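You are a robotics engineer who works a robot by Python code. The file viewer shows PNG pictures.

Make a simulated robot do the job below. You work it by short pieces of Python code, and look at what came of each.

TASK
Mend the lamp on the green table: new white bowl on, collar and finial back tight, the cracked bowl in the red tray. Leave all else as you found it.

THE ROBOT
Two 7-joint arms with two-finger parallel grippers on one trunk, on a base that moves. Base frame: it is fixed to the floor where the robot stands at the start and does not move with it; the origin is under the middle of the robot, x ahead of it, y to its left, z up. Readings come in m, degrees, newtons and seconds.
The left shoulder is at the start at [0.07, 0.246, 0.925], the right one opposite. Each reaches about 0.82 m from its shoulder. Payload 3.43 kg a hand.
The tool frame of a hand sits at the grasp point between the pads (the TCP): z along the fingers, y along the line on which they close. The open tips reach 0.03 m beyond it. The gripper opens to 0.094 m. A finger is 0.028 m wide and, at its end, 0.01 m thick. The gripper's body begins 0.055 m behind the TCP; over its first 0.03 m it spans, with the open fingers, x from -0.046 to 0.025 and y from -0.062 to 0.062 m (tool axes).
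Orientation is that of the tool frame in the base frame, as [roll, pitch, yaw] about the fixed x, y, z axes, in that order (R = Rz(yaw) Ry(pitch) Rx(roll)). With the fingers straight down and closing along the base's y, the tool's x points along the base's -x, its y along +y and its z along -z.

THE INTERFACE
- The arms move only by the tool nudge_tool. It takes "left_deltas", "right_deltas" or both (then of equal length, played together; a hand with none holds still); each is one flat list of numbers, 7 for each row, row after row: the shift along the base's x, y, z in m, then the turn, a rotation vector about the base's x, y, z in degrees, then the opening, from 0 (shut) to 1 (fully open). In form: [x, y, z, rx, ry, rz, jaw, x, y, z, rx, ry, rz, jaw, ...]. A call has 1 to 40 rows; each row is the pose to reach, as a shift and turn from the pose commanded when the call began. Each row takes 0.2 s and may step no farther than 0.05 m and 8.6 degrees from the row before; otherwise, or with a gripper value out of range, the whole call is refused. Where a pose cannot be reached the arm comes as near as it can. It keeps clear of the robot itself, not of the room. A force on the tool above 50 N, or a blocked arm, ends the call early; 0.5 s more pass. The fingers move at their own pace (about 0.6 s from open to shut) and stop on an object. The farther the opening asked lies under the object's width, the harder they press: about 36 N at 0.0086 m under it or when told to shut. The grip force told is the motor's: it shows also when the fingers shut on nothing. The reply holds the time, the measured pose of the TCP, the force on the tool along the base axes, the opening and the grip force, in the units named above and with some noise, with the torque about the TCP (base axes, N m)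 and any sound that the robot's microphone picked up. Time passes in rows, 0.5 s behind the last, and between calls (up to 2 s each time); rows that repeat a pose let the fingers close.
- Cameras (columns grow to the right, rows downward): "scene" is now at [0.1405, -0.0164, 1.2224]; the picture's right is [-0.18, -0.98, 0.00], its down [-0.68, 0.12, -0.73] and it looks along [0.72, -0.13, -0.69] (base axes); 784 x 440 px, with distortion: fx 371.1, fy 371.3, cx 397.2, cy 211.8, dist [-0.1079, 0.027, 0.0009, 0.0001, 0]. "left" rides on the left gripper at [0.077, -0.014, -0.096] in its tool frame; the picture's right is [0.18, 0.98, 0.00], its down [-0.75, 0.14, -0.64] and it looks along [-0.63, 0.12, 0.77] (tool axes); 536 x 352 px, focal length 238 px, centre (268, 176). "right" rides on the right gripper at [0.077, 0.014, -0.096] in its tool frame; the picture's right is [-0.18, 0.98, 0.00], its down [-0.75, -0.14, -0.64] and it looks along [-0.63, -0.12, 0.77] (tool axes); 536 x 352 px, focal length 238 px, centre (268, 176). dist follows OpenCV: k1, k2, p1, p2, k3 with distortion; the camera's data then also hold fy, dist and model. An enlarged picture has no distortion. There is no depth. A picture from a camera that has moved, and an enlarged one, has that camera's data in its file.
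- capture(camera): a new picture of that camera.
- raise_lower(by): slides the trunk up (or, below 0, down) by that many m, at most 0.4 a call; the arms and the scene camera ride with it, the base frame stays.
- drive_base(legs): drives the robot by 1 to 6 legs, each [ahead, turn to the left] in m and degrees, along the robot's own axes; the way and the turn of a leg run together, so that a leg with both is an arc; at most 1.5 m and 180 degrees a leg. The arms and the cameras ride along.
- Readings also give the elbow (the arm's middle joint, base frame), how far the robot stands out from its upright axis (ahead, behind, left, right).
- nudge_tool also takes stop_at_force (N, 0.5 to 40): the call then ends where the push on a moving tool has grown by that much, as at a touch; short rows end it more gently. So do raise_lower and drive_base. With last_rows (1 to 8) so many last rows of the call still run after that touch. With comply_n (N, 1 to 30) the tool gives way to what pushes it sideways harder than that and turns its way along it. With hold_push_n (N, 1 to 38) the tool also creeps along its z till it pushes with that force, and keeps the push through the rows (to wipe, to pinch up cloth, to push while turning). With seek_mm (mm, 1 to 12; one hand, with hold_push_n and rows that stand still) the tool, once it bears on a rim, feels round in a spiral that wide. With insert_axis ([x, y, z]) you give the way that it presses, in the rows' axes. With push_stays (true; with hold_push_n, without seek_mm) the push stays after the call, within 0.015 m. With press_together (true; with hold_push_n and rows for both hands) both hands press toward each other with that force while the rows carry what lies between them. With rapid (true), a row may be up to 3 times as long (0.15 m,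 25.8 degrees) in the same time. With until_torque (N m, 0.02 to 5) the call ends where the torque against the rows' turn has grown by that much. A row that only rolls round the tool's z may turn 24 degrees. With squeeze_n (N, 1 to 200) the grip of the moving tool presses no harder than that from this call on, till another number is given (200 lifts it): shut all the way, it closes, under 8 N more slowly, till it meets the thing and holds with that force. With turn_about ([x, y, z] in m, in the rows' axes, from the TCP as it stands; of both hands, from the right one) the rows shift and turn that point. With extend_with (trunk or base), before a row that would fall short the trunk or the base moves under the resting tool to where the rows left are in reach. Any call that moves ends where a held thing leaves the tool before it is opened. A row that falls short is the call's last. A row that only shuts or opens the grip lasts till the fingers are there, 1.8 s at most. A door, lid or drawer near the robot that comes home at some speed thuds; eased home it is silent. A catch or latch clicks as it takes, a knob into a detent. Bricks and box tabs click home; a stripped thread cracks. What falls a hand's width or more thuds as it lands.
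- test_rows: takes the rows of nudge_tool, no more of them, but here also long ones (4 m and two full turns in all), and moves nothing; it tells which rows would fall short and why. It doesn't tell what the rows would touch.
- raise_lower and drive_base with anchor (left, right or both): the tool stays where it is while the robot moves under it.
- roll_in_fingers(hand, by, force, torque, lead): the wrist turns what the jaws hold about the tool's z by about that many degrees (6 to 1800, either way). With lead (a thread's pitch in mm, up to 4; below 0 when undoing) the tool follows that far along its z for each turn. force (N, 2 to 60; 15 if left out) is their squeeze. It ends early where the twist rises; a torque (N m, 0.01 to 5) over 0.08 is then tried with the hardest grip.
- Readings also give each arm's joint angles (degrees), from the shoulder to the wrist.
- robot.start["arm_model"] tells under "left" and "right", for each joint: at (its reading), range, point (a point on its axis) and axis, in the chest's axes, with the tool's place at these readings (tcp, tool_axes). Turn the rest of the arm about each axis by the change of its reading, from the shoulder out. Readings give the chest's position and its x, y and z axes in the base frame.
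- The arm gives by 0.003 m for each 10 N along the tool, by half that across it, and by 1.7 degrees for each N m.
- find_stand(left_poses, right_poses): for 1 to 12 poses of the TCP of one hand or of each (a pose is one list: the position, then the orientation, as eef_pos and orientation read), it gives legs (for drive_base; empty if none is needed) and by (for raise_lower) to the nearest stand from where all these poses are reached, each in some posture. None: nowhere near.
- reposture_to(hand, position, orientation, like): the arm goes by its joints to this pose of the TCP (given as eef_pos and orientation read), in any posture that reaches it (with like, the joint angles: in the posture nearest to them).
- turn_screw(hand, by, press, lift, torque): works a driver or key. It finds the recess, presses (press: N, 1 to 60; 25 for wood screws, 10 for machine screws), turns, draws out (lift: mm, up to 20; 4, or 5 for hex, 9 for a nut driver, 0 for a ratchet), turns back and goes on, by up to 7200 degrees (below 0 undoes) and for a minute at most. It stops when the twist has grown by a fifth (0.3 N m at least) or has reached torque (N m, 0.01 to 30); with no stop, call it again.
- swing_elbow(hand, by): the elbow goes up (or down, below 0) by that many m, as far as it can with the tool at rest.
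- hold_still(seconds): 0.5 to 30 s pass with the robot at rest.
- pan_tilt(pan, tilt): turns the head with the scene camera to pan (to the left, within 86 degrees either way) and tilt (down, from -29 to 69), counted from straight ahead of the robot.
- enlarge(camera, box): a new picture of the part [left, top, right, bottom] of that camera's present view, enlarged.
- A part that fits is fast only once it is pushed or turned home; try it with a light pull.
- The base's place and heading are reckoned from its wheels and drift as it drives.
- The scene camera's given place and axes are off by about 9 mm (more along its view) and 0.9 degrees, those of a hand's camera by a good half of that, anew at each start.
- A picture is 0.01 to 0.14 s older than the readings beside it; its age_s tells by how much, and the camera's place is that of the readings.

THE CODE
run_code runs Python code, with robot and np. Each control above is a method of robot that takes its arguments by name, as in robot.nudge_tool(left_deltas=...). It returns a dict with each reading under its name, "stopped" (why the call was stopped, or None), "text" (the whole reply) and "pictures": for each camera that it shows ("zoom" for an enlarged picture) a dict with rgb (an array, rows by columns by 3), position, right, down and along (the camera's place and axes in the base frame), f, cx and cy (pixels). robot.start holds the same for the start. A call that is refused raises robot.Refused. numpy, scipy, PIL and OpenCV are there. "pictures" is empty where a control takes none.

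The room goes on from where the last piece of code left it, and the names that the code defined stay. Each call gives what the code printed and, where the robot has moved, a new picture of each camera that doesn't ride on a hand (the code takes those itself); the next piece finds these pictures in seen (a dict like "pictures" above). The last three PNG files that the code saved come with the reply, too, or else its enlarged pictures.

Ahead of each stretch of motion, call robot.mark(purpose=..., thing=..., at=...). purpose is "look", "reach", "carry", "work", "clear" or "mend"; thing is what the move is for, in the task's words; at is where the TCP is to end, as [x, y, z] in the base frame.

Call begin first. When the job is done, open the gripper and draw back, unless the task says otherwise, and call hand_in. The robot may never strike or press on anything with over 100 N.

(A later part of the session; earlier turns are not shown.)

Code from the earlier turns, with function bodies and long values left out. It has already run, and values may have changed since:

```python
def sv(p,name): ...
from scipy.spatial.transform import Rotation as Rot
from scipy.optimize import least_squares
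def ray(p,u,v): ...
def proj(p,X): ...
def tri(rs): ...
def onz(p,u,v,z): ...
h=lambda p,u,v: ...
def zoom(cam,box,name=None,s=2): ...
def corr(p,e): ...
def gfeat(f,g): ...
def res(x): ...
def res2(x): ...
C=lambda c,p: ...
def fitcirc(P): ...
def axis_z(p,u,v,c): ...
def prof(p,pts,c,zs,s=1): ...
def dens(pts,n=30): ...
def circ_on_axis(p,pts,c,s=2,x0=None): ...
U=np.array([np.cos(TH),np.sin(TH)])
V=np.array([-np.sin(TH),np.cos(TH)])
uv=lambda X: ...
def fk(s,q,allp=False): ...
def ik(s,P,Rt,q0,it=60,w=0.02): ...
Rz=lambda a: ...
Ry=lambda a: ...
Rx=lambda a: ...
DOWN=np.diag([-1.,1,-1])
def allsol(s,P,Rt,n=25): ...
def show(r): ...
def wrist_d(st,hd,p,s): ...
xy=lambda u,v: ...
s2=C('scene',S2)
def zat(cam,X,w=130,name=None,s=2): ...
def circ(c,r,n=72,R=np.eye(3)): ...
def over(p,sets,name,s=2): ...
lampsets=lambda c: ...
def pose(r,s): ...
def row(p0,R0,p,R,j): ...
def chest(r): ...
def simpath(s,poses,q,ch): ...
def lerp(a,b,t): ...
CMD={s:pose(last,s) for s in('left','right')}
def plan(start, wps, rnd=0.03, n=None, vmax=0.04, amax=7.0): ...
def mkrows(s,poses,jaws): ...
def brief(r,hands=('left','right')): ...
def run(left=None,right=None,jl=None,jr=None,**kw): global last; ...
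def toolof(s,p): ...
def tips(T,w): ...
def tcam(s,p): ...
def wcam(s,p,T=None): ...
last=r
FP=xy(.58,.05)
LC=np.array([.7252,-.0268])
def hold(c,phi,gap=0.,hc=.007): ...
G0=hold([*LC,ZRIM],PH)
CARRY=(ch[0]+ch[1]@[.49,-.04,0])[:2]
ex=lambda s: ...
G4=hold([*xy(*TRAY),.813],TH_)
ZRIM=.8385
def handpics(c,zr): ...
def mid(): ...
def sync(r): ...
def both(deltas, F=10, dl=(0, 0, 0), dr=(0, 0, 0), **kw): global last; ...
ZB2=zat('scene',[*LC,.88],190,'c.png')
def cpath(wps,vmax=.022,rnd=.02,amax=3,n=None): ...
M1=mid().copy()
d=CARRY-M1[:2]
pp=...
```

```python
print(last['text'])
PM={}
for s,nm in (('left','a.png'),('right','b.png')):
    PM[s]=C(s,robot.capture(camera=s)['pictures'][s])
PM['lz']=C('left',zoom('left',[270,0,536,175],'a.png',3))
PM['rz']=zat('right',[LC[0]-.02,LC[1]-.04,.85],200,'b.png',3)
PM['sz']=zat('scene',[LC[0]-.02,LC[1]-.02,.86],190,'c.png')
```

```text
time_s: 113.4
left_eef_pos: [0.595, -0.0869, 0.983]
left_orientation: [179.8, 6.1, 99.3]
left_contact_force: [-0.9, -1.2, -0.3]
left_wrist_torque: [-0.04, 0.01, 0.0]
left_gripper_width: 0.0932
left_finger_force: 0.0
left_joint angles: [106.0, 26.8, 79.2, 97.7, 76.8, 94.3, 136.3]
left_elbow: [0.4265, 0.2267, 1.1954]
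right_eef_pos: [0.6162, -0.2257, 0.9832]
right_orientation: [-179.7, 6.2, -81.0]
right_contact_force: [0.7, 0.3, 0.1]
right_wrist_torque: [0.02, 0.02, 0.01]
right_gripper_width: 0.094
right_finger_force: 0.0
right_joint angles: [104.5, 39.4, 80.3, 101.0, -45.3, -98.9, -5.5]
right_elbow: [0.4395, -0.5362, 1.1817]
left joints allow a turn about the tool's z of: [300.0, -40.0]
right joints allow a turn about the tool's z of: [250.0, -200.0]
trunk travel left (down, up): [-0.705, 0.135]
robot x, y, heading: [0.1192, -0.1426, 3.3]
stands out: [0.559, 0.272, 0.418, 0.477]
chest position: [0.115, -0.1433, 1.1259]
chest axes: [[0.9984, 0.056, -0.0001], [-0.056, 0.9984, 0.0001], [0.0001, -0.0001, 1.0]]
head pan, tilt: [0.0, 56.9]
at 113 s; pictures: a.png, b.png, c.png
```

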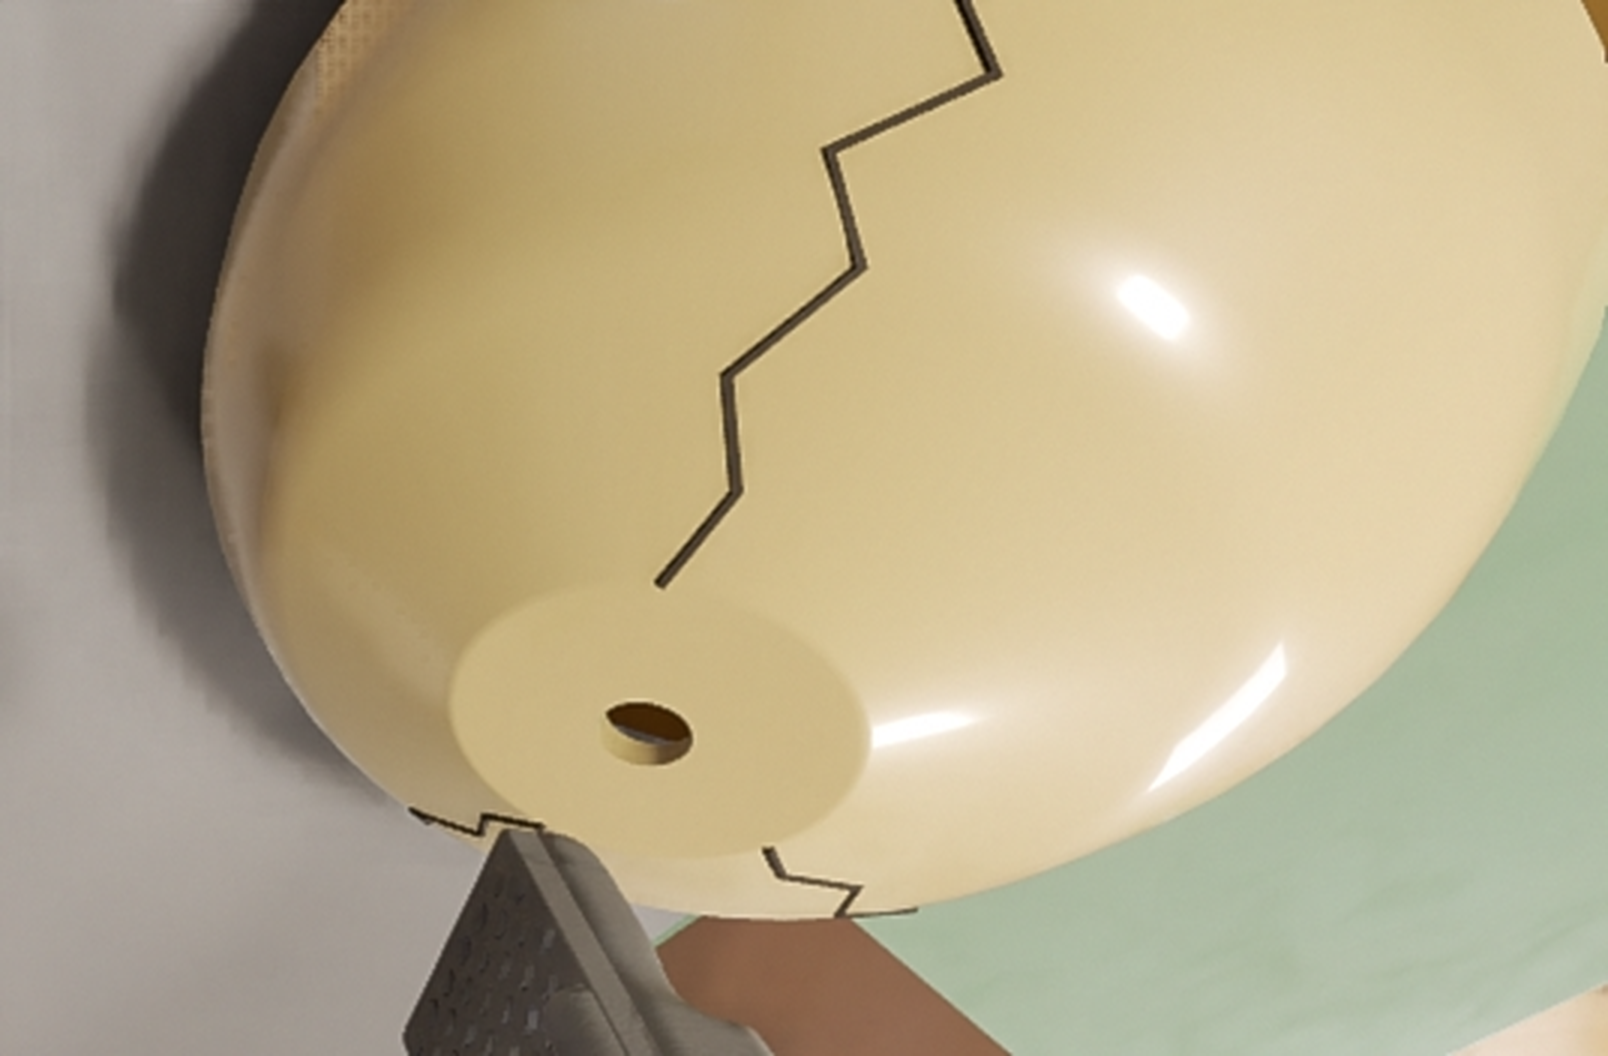

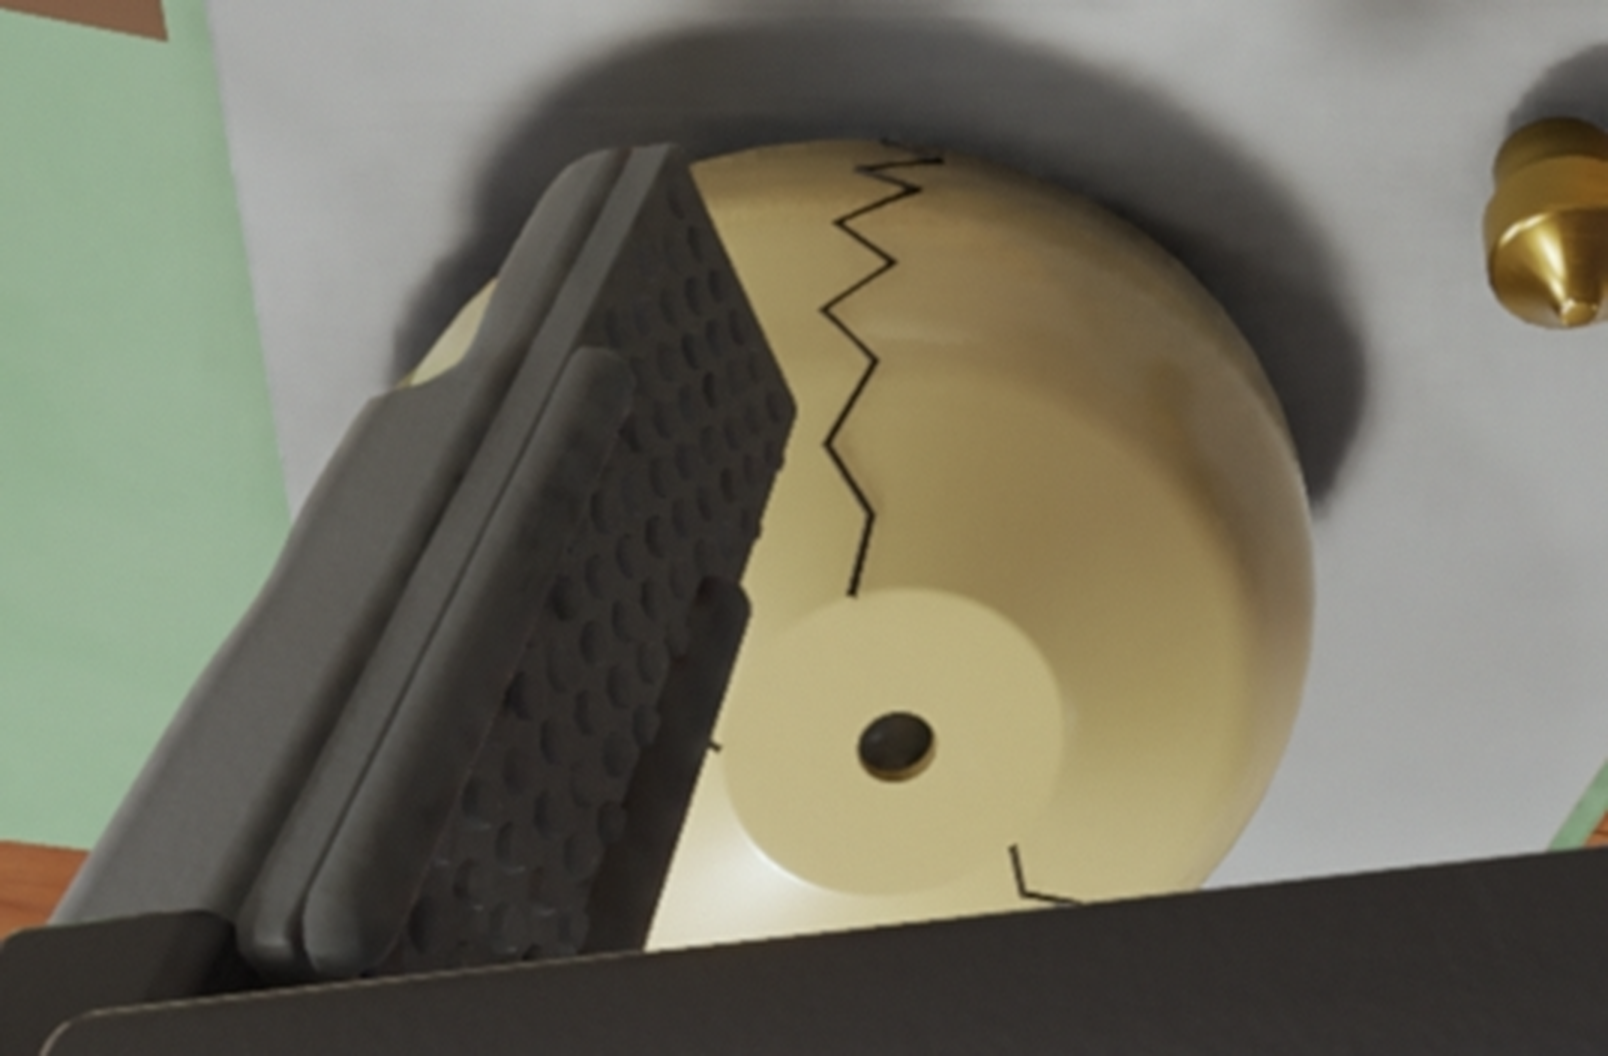

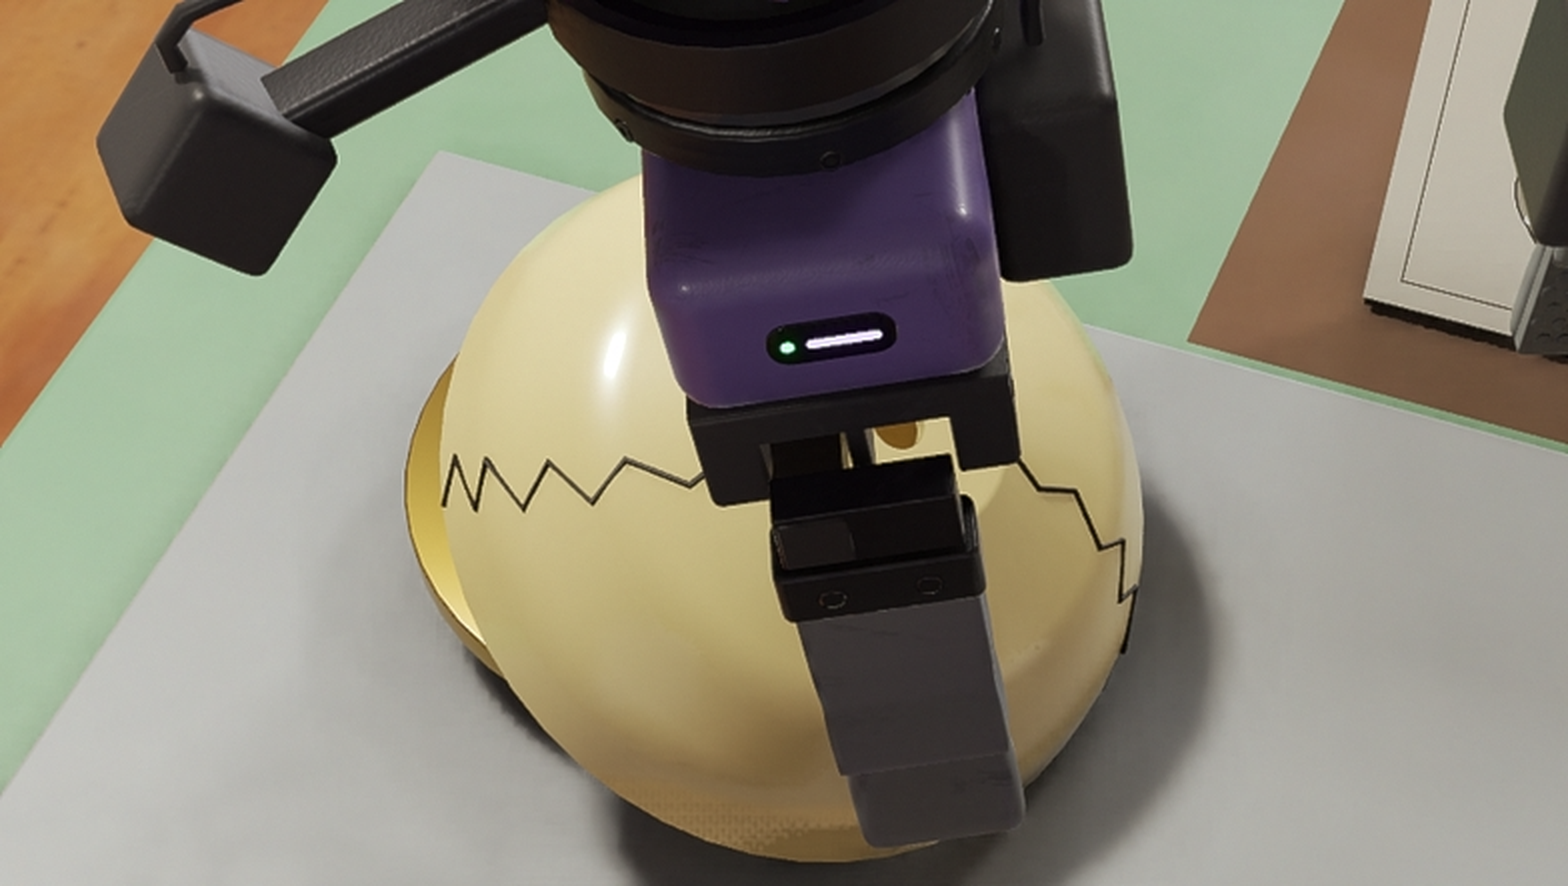

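```python
lz,rz,sz=PM['lz'],PM['rz'],PM['sz']
SOFF=np.array([.0022,.0003,0])   # scene camera's bias at the lamp
def onplane(p,u,v,c,n):
    o,d=ray(p,u,v); return o+d*((c-o)@n)/(d@n)
obs=[(lz,3,.0595,0,[(647,733)]),(rz,3,.0595,0,[(897,746)]),
(lz,3,.0595,.026,[(450,700),(480,625),(560,585),(700,592),(800,640),(870,735),(830,815),(720,857),(480,785)]),
(rz,3,.0595,.026,[(910,587),(1010,622),(1063,715),(1040,820),(890,894),(780,860),(722,740),(790,620)]),
(sz,2,0,.085,[(455,365),(441,450),(445,520),(465,605),(500,678),(560,755),(640,820),(740,855),(830,862),(920,848)]),
(lz,3,0,.085,[(340,3),(275,100),(228,225),(203,400)])]
def nrm(x): n=np.array([x[3],x[4],1.]); return n/np.linalg.norm(n)
def rs(x):
    n=nrm(x); o=[]
    for p,s,hh,rr,pts in obs:
        c=x[:3]+n*hh-(SOFF if p is sz else 0)
        for u,v in pts:
            X=onplane(p,u/s,v/s,c,n)
            o+= list(X-c) if rr==0 else [np.linalg.norm(X-c)-rr]
    return np.array(o)*1000
so=least_squares(rs,[.71,-.04,.855,-.2,-.4],x_scale=[.01,.01,.01,.1,.1]); BC=so.x[:3]; BN=nrm(so.x)
print(BC,BN,'tilt',np.degrees(np.arccos(BN[2])),'az',np.degrees(np.arctan2(BN[1],BN[0])),np.round(so.fun,1))
RB=Rot.align_vectors([BN],[[0,0,1.]])[0].as_matrix()
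rimp=circ(BC,.085,24,RB); print(np.c_[np.arange(24)*15,rimp])
# pan
pb=[(545,768),(600,812),(700,853),(800,866),(900,856),(1000,818),(1060,780)]
for z in(.82,.825,.83,.835): print(z,fitcirc([onz(ZB2,u/2,v/2,z)+SOFF for u,v in pb]))
over(sz,[circ(BC-SOFF,.085,200,RB),circ(np.r_[LC,.833]-SOFF,.078,200),circ(np.r_[LC,.915]-SOFF,.004,20)],'a.png')
```

```text
[ 0.6968 -0.0497  0.853 ] [-0.2811 -0.4522  0.8465] tilt 32.16986183009867 az -121.861893337557 [ 0.8  0.4  0.5 -0.2 -0.4 -0.3 -0.6  0.4  0.7 -0.2 -0.6  0.8  0.9  0.9  0.9  0.6  0.4  0.   0.5 -1.  -1.3 -0.2  1.   0.8  0.5  0.3  0.7  1.   1.2
  1.6 -0.2 -1.5 -1.8 -0.9 -0.8 -0.9  2.7]
[[  0.       0.7781  -0.0555   0.8769]
 [ 15.       0.7738  -0.0357   0.8861]
 [ 30.       0.7643  -0.0169   0.8929]
 [ 45.       0.7502  -0.0003   0.8971]
 [ 60.       0.7324   0.0129   0.8983]
 [ 75.       0.7122   0.0218   0.8964]
 [ 90.       0.6909   0.0259   0.8915]
 [105.       0.6701   0.0249   0.884 ]
 [120.       0.651    0.0187   0.8744]
 [135.       0.6351   0.0079   0.8633]
 [150.       0.6234  -0.0068   0.8516]
 [165.       0.6167  -0.0244   0.8399]
 [180.       0.6154  -0.0438   0.8292]
 [195.       0.6197  -0.0636   0.82  ]
 [210.       0.6292  -0.0824   0.8131]
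 [225.       0.6434  -0.099    0.809 ]
 [240.       0.6612  -0.1122   0.8078]
 [255.       0.6814  -0.1211   0.8097]
 [270.       0.7026  -0.1252   0.8146]
 [285.       0.7235  -0.1242   0.8221]
 [300.       0.7425  -0.118    0.8317]
 [315.       0.7584  -0.1072   0.8428]
 [330.       0.7702  -0.0925   0.8545]
 [345.       0.7769  -0.0749   0.8662]]
0.82 (array([ 0.7383, -0.0266,  0.0844]), np.float64(0.00024716027050938894))
0.825 (array([ 0.734 , -0.0275,  0.0836]), np.float64(0.0002449957858758206))
0.83 (array([ 0.7297, -0.0284,  0.0829]), np.float64(0.00024283130154095778))
0.835 (array([ 0.7254, -0.0293,  0.0822]), np.float64(0.0002406668167695275))
at 113 s; pictures: a.png
```

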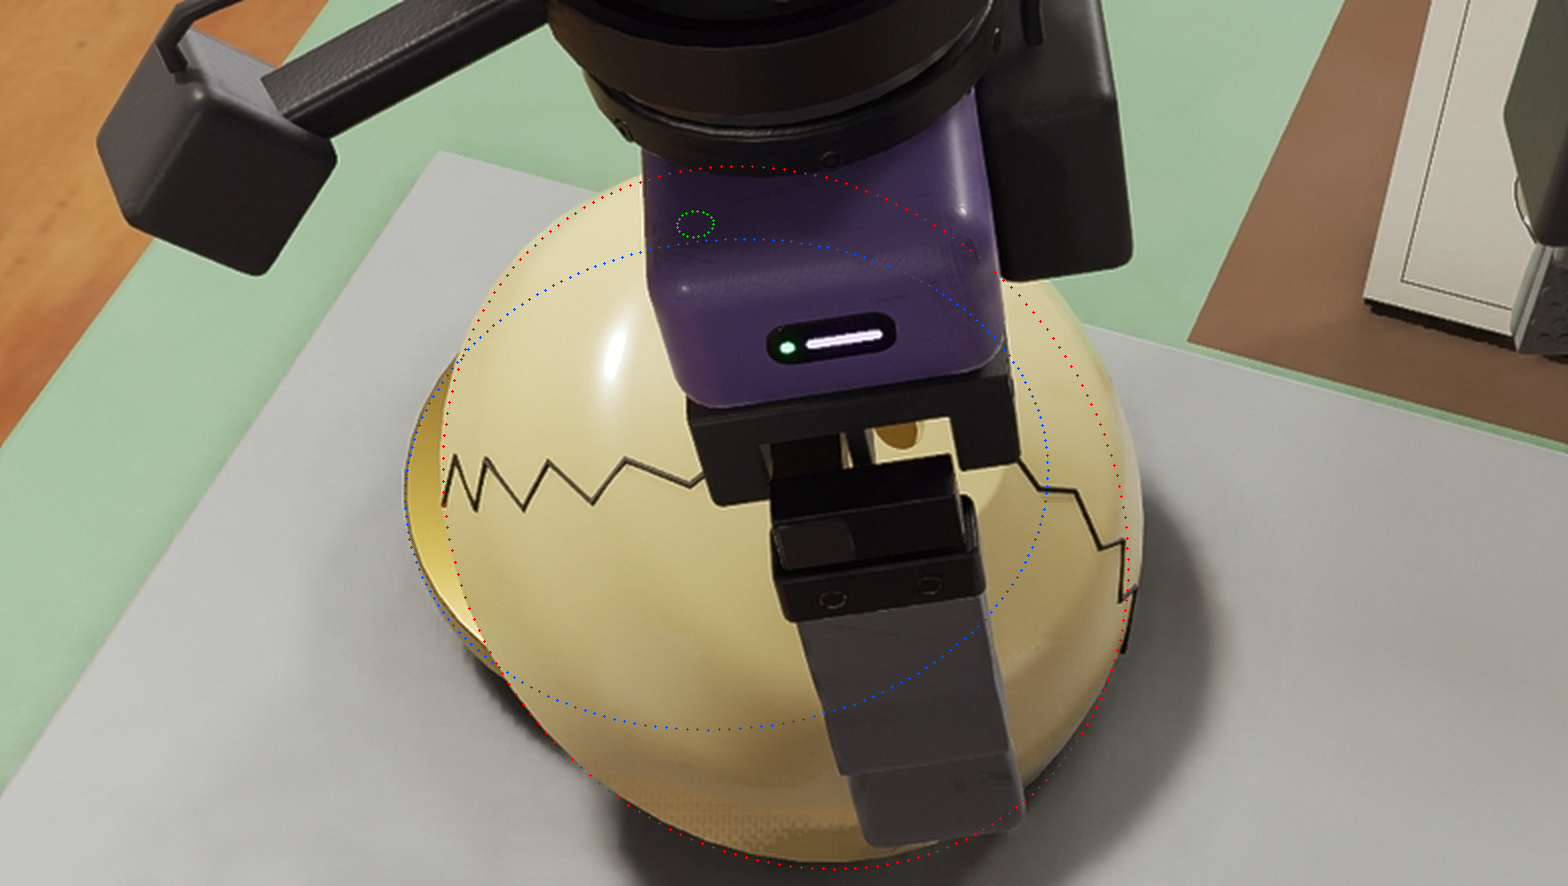

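```python
V3=np.r_[V,0]; U3=np.r_[U,0]
bl=onz(s2,439,139,.803); br=onz(s2,635,191,.803)
tl=onplane(s2,469,0,bl,V3); tr=onplane(s2,708,36,br,V3)
for X in (bl,br,tl,tr): print(uv(X),X[2])
lean=(uv(tr)[0]-uv(br)[0])/(tr[2]-br[2]); UC=uv(bl)[0]; print(lean)
def hold2(c,phi,Rb=np.eye(3),gap=0.,d=.004,tau=5.,up=0.):
    out={}
    for s,yw in (('left',270),('right',90)):
        R=Rz(phi+yw)@DOWN@Ry(-tau); a=(Rz(phi+yw)@DOWN)[:,0]
        p=a*(.0700+gap)+[0,0,up]-R@[-.014,0,.03-d]
        out[s]=(np.array(c)+Rb@p,Rb@R)
    return out
import itertools
def box(x,y,z): return np.array(list(itertools.product(x,y,z)),float)
def hull(s):
    cy=.014 if s=='right' else -.014
    return dict(f=box([-.014,.014],[-.058,-.047,.047,.058],[.03,0]),b=box([-.046,.025],[-.066,.066],[-.055,-.09]),c=box([.06,.11],[cy-.025,cy+.025],[-.08,-.135]),w=box([-.05,.05],[-.05,.05],[-.14,-.24]))
def clear(s,T):
    o={}
    for k,P in hull(s).items():
        X=T[0]+P@T[1].T; u=X@U3; v=X@V3
        m=v<uv(bl)[1]+.02
        o[k]=round(float(np.min(UC+lean*(X[m,2]-.803)-u[m])),3) if m.any() else None
        if k=='f':
            o['z']=round(float(X[:,2].min()),4); rr=np.linalg.norm(X[:,:2]-LC,axis=1); o['pan']=round(float(np.min(np.maximum(rr-.081,X[:,2]-.836))),3); o['fin']=round(float(np.linalg.norm(X[:,:2]-FP,axis=1).min()),3)
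    return o
for phi in (48,52,55,58):
    Gt=hold2(BC,phi,RB,gap=.005); Gtu=hold2(BC,phi,RB,gap=.008,up=.06)
    print(phi,[(s,clear(s,Gt[s])) for s in Gt])
    for s in Gt:
        o=simpath(s,[lerp(CMD[s],Gtu[s],t) for t in np.linspace(0,1,8)]+[Gt[s]],last[s+'_joint angles'],chest(last)); print('   ',s,np.round(o[-2][0]),np.round(o[-1][0]),round(max(e for q,e in o),4))
    print(robot.test_rows(left_deltas=mkrows('left',[Gtu['left'],Gt['left']],1),right_deltas=mkrows('right',[Gtu['right'],Gt['right']],1))['text'])
```

```text
[0.834  0.0439] 0.803
[ 0.8369 -0.3743] 0.803
[0.9605 0.0439] 1.0485641622975896
[ 0.9891 -0.3743] 1.0625559230648873
0.5861511713232354
48 [('left', {'f': None, 'z': 0.8263, 'pan': 0.031, 'fin': 0.068, 'b': 0.313, 'c': None, 'w': 0.344}), ('right', {'f': 0.082, 'z': 0.8076, 'pan': 0.017, 'fin': 0.147, 'b': 0.119, 'c': 0.04, 'w': 0.131})]
    left [ 86.  25.  89. 107.   9. 136. 160.] [ 75.  28.  93. 104.  -1. 132. 156.] 0.0
    right [ 90.  29.  81.  77. -61. -58. -78.] [ 85.  20.  80.  66. -61. -54. -83.] 0.0
every row is in reach
52 [('left', {'f': None, 'z': 0.8227, 'pan': 0.031, 'fin': 0.062, 'b': 0.309, 'c': None, 'w': 0.341}), ('right', {'f': 0.078, 'z': 0.8111, 'pan': 0.016, 'fin': 0.153, 'b': 0.114, 'c': 0.04, 'w': 0.133})]
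    left [ 84.  25.  91. 107.   4. 140. 162.] [ 71.  28.  96. 104.  -6. 136. 157.] 0.0
    right [ 90.  27.  82.  75. -60. -60. -82.] [ 85.  19.  80.  64. -61. -55. -87.] 0.0
every row is in reach
55 [('left', {'f': None, 'z': 0.8198, 'pan': 0.032, 'fin': 0.058, 'b': 0.28, 'c': None, 'w': 0.338}), ('right', {'f': 0.092, 'z': 0.8138, 'pan': 0.015, 'fin': 0.157, 'b': 0.111, 'c': 0.039, 'w': 0.133})]
    left [ 82.  24.  92. 107.   0. 142. 162.] [ 69.  27.  97. 104. -10. 138. 158.] 0.0
    right [ 90.  26.  82.  74. -60. -60. -85.] [ 85.  18.  81.  63. -60. -56. -90.] 0.0
every row is in reach
58 [('left', {'f': None, 'z': 0.8169, 'pan': 0.032, 'fin': 0.055, 'b': 0.276, 'c': None, 'w': 0.336}), ('right', {'f': 0.089, 'z': 0.8166, 'pan': 0.014, 'fin': 0.161, 'b': 0.108, 'c': 0.038, 'w': 0.131})]
    left [ 80.  23.  93. 107.  -4. 145. 163.] [ 67.  26.  99. 104. -14. 141. 159.] 0.0
    right [ 90.  25.  83.  72. -59. -61. -87.] [ 85.  17.  81.  61. -60. -57. -93.] 0.0
every row is in reach
at 113 s; pictures: scene
```

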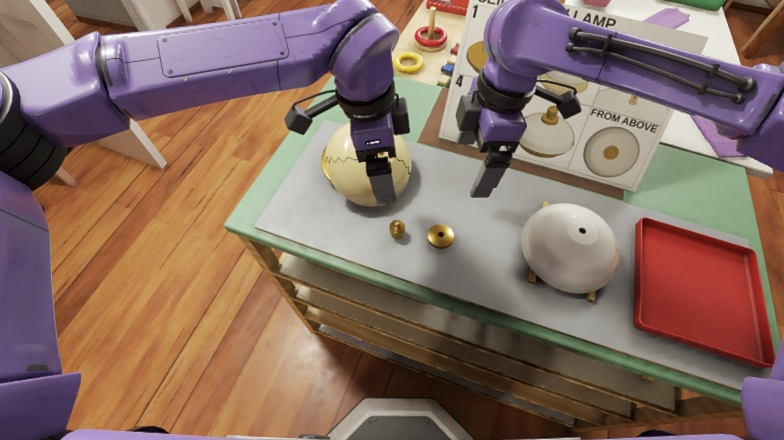

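```python
PZ=np.array([0,.008,.016,.024,.032,.04,.046,.053,.0595]); PR=np.array([.085,.0836,.081,.0765,.0705,.063,.055,.04,.026])
prof_pts=np.stack([np.interp(np.linspace(0,.0595,60),PZ,PR),np.linspace(0,.0595,60)],1); prof_pts=np.r_[prof_pts,np.c_[np.linspace(0,.026,10),np.full(10,.0595)]]
def bowl_dist(X,c,Rb):
    Y=(X-c)@Rb; q=np.c_[np.hypot(Y[:,0],Y[:,1]),Y[:,2]]
    return np.linalg.norm(q[:,None]-prof_pts[None],axis=2).min()
PH2=56.
Gh=hold2(BC,PH2,RB,gap=.012,up=.075); Gp=hold2(BC,PH2,RB,gap=.007,up=.025)
pL=plan(CMD['left'],[Gh['left'],Gp['left']],n=16,vmax=.02,rnd=.015); pR=plan(CMD['right'],[Gh['right'],Gp['right']],n=16,vmax=.02,rnd=.015)
for s,pp in (('left',pL),('right',pR)): print([round(float(bowl_dist(T[0]+hull(s)['f']@T[1].T,BC,RB)),3) for T in pp],min(clear(s,T)['c'] or 1 for T in pp))
print([round(float(np.linalg.norm(a[0]-b[0])),3) for a,b in zip(pL,pR)])
t=robot.test_rows(left_deltas=mkrows('left',pL,1),right_deltas=mkrows('right',pR,1))['text']; print(t)
robot.mark(purpose='mend',thing='cracked bowl',at=[float(x) for x in hold2(BC,PH2,RB)['right'][0]])
r=run(left=pL,right=pR,jl=1.,jr=1.); print(r['left_elbow'],r['right_elbow'])
def handpics(c,Rb=np.eye(3),s_=3):
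    for s,nm in (('left','a.png'),('right','b.png')):
        p=C(s,zoom(s,[118,60,418,257])); print(s,np.round(1000*(toolof(s,p)[0]-CMD[s][0]),1))
        over(p,[circ(c,.085,300,Rb)],nm,s_); globals()['HB'+s]=p
handpics(BC,RB)
```

```text
[0.046, 0.045, 0.044, 0.044, 0.041, 0.04, 0.04, 0.04, 0.04, 0.041, 0.042, 0.036, 0.024, 0.016, 0.012, 0.01] 0.469
[0.116, 0.11, 0.101, 0.09, 0.08, 0.072, 0.065, 0.058, 0.052, 0.048, 0.043, 0.036, 0.024, 0.016, 0.012, 0.01] 0.053
[0.14, 0.14, 0.141, 0.143, 0.146, 0.151, 0.158, 0.165, 0.173, 0.183, 0.191, 0.194, 0.191, 0.188, 0.187, 0.186]
every row is in reach
t 117.2 stopped: None
  * left joints allow a turn about the tool's z of: [360.0, -40.0]
  * right joints allow a turn about the tool's z of: [320.0, -90.0]
  left [0.6053, -0.0198, 0.8961] [147.9, 2.9, 143.6] F [0.0, -0.5, 0.2] T [0.06, 0.01, -0.01] w 0.0932 0.1 q [80.3, 26.0, 89.1, 105.7, 3.6, 134.4, 168.2] meas-cmd mm [ 0.1  0.6 -0.8]
  right [0.7588, -0.1224, 0.8942] [-148.0, 5.4, -31.3] F [-0.3, 0.6, -0.2] T [0.02, -0.03, 0.0] w 0.094 0.0 q [78.6, 21.7, 96.1, 67.7, -70.7, -67.1, -83.6] meas-cmd mm [-1.6  1.4  1. ]
  chest [0.1159, -0.1432, 1.1241] [0.1192, -0.1426, 3.3]
[0.4331, 0.2232, 1.0794] [0.4812, -0.4492, 1.0724]
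left [ 0.5  0.5 -0.6]
right [-1.3 -1.6  0.4]
at 117 s; pictures: scene, a.png, b.png
```

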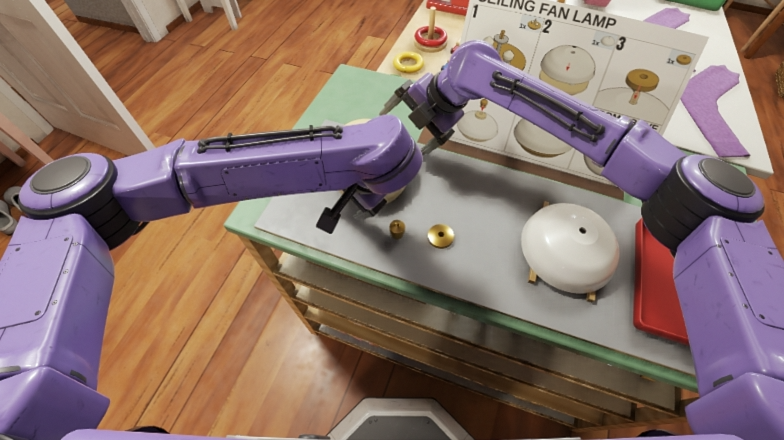

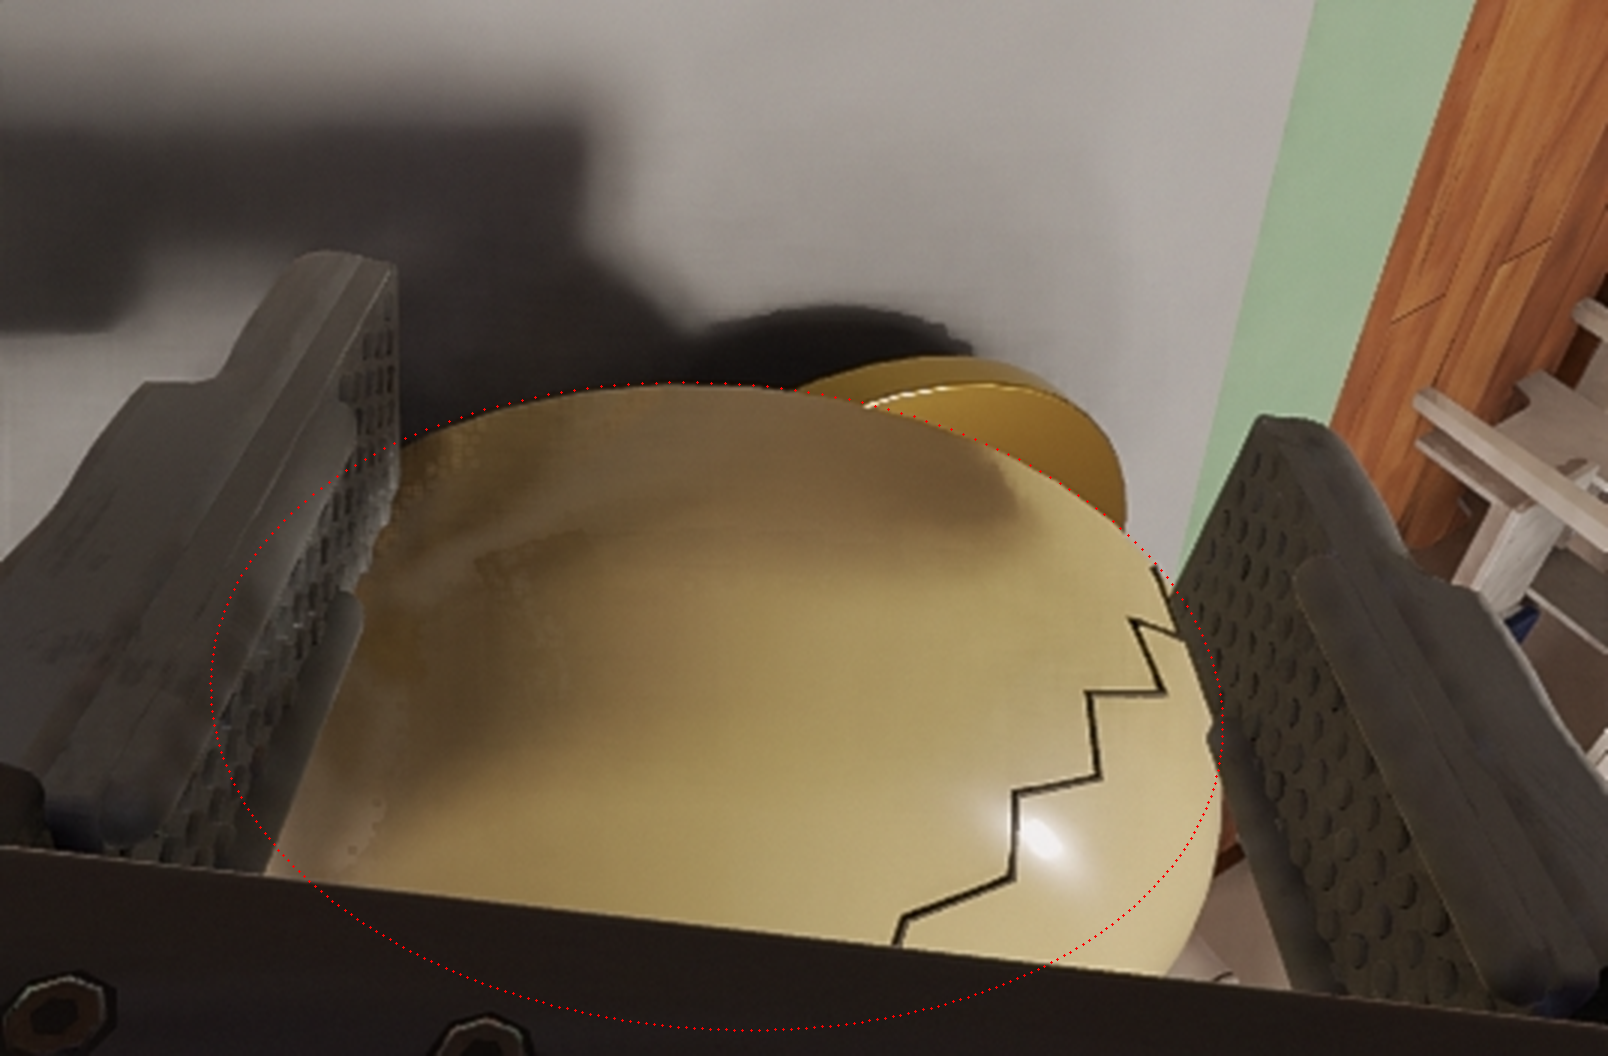

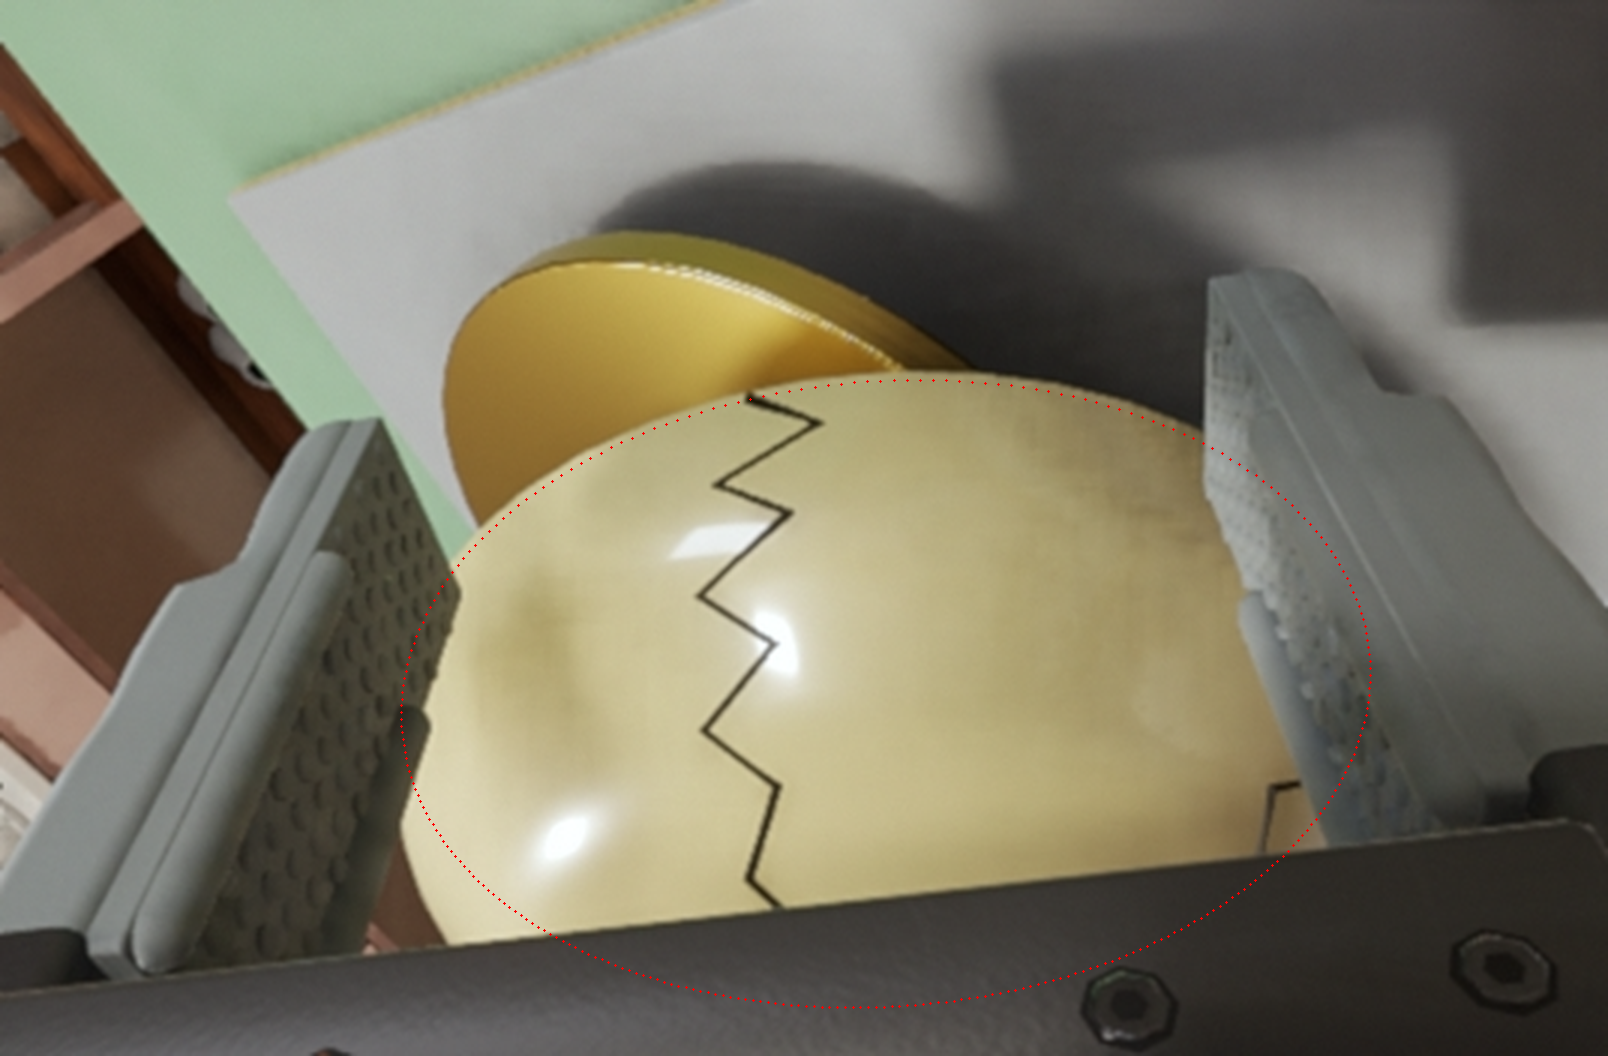

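```python
sync0={s:CMD[s] for s in CMD}
wl=wcam('left',HBleft,(CMD['left'][0]+[.0002,.0004,-.0005],CMD['left'][1])); wr=wcam('right',HBright,(CMD['right'][0]+[-.0012,0,.0005],CMD['right'][1]))
obs=obs[:5]+[(wl,3,0,.085,[(403,447),(470,417),(560,394),(680,383),(800,392),(900,413),(1000,451),(1080,496),(1125,530),(1165,580)]),
(wr,3,0,.085,[(452,557),(520,497),(600,447),(700,405),(800,381),(920,369),(1020,375),(1120,396),(1200,428)])]
so=least_squares(rs,so.x,x_scale=[.01,.01,.01,.1,.1]); BC=so.x[:3]; BN=nrm(so.x); RB=Rot.align_vectors([BN],[[0,0,1.]])[0].as_matrix()
print(BC,BN,'tilt',np.degrees(np.arccos(BN[2])),'az',np.degrees(np.arctan2(BN[1],BN[0])),np.round(so.fun,1), 'low',BC[2]-.085*np.sqrt(1-BN[2]**2))
CMD['right']=(CMD['right'][0]+[-.001,0,.0004],CMD['right'][1]); CMD['left']=(CMD['left'][0]+[.0002,.0003,-.0004],CMD['left'][1])
Ga=hold2(BC,PH2,RB,gap=.005,up=.004); Gb=hold2(BC,PH2,RB,gap=.0025)
print([(s,clear(s,Gb[s])) for s in Gb])
pL=plan(CMD['left'],[Ga['left'],Gb['left']],n=5,rnd=.004); pR=plan(CMD['right'],[Ga['right'],Gb['right']],n=5,rnd=.004)
t=robot.test_rows(left_deltas=mkrows('left',pL,1),right_deltas=mkrows('right',pR,1))['text']; print(t)
if 'every row' in t and min(clear(s,Gb[s])['z'] for s in Gb)>.8115:
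    r=run(left=pL,right=pR,stop_at_force=3)
    handpics(BC,RB)
```

```text
[ 0.698  -0.0488  0.8534] [-0.2964 -0.4684  0.8323] tilt 33.660816350926616 az -122.32200541759207 [ 0.8  0.3  0.5 -0.3  0.1 -0.1 -0.4  0.3  0.6  0.  -0.1  1.   0.8  1.   1.8 -0.1  0.   0.3  1.1 -0.8 -1.3 -0.5  0.3  0.1  0.1  0.1  0.8  1.1  1.4
  2.   0.4 -0.7 -0.6 -1.  -0.6 -0.4 -0.3 -0.3 -0.1 -0.1  0.1  0.3 -0.5  0.6 -0.  -0.1  0.1  0.1  0.4  0.5  0.6  0.6] low 0.8062515544225152
[('left', {'f': None, 'z': 0.8175, 'pan': 0.028, 'fin': 0.058, 'b': 0.274, 'c': None, 'w': 0.334}), ('right', {'f': 0.092, 'z': 0.8143, 'pan': 0.012, 'fin': 0.157, 'b': 0.111, 'c': 0.04, 'w': 0.134})]
every row is in reach
t 119.0 stopped: None
  * left joints allow a turn about the tool's z of: [360.0, -50.0]
  * right joints allow a turn about the tool's z of: [320.0, -80.0]
  left [0.6174, -0.0116, 0.8753] [146.8, 3.0, 143.7] F [0.3, -0.3, -0.4] T [0.01, -0.02, -0.02] w 0.0932 0.0 q [75.1, 26.2, 90.8, 103.3, -2.0, 133.2, 166.2] meas-cmd mm [ 0.5 -0.5 -0. ]
  right [0.7644, -0.1094, 0.8713] [-146.8, 5.1, -30.8] F [0.4, 0.0, 0.1] T [-0.01, 0.0, 0.0] w 0.094 0.0 q [76.5, 18.7, 95.7, 63.6, -72.1, -63.4, -87.1] meas-cmd mm [-0.   0.2 -1.2]
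  chest [0.1149, -0.1433, 1.1255] [0.1192, -0.1426, 3.3]
left [-1.7 -0.1 -1.7]
right [-0.8 -1.  -0.7]
at 119 s; pictures: scene, a.png, b.png
```

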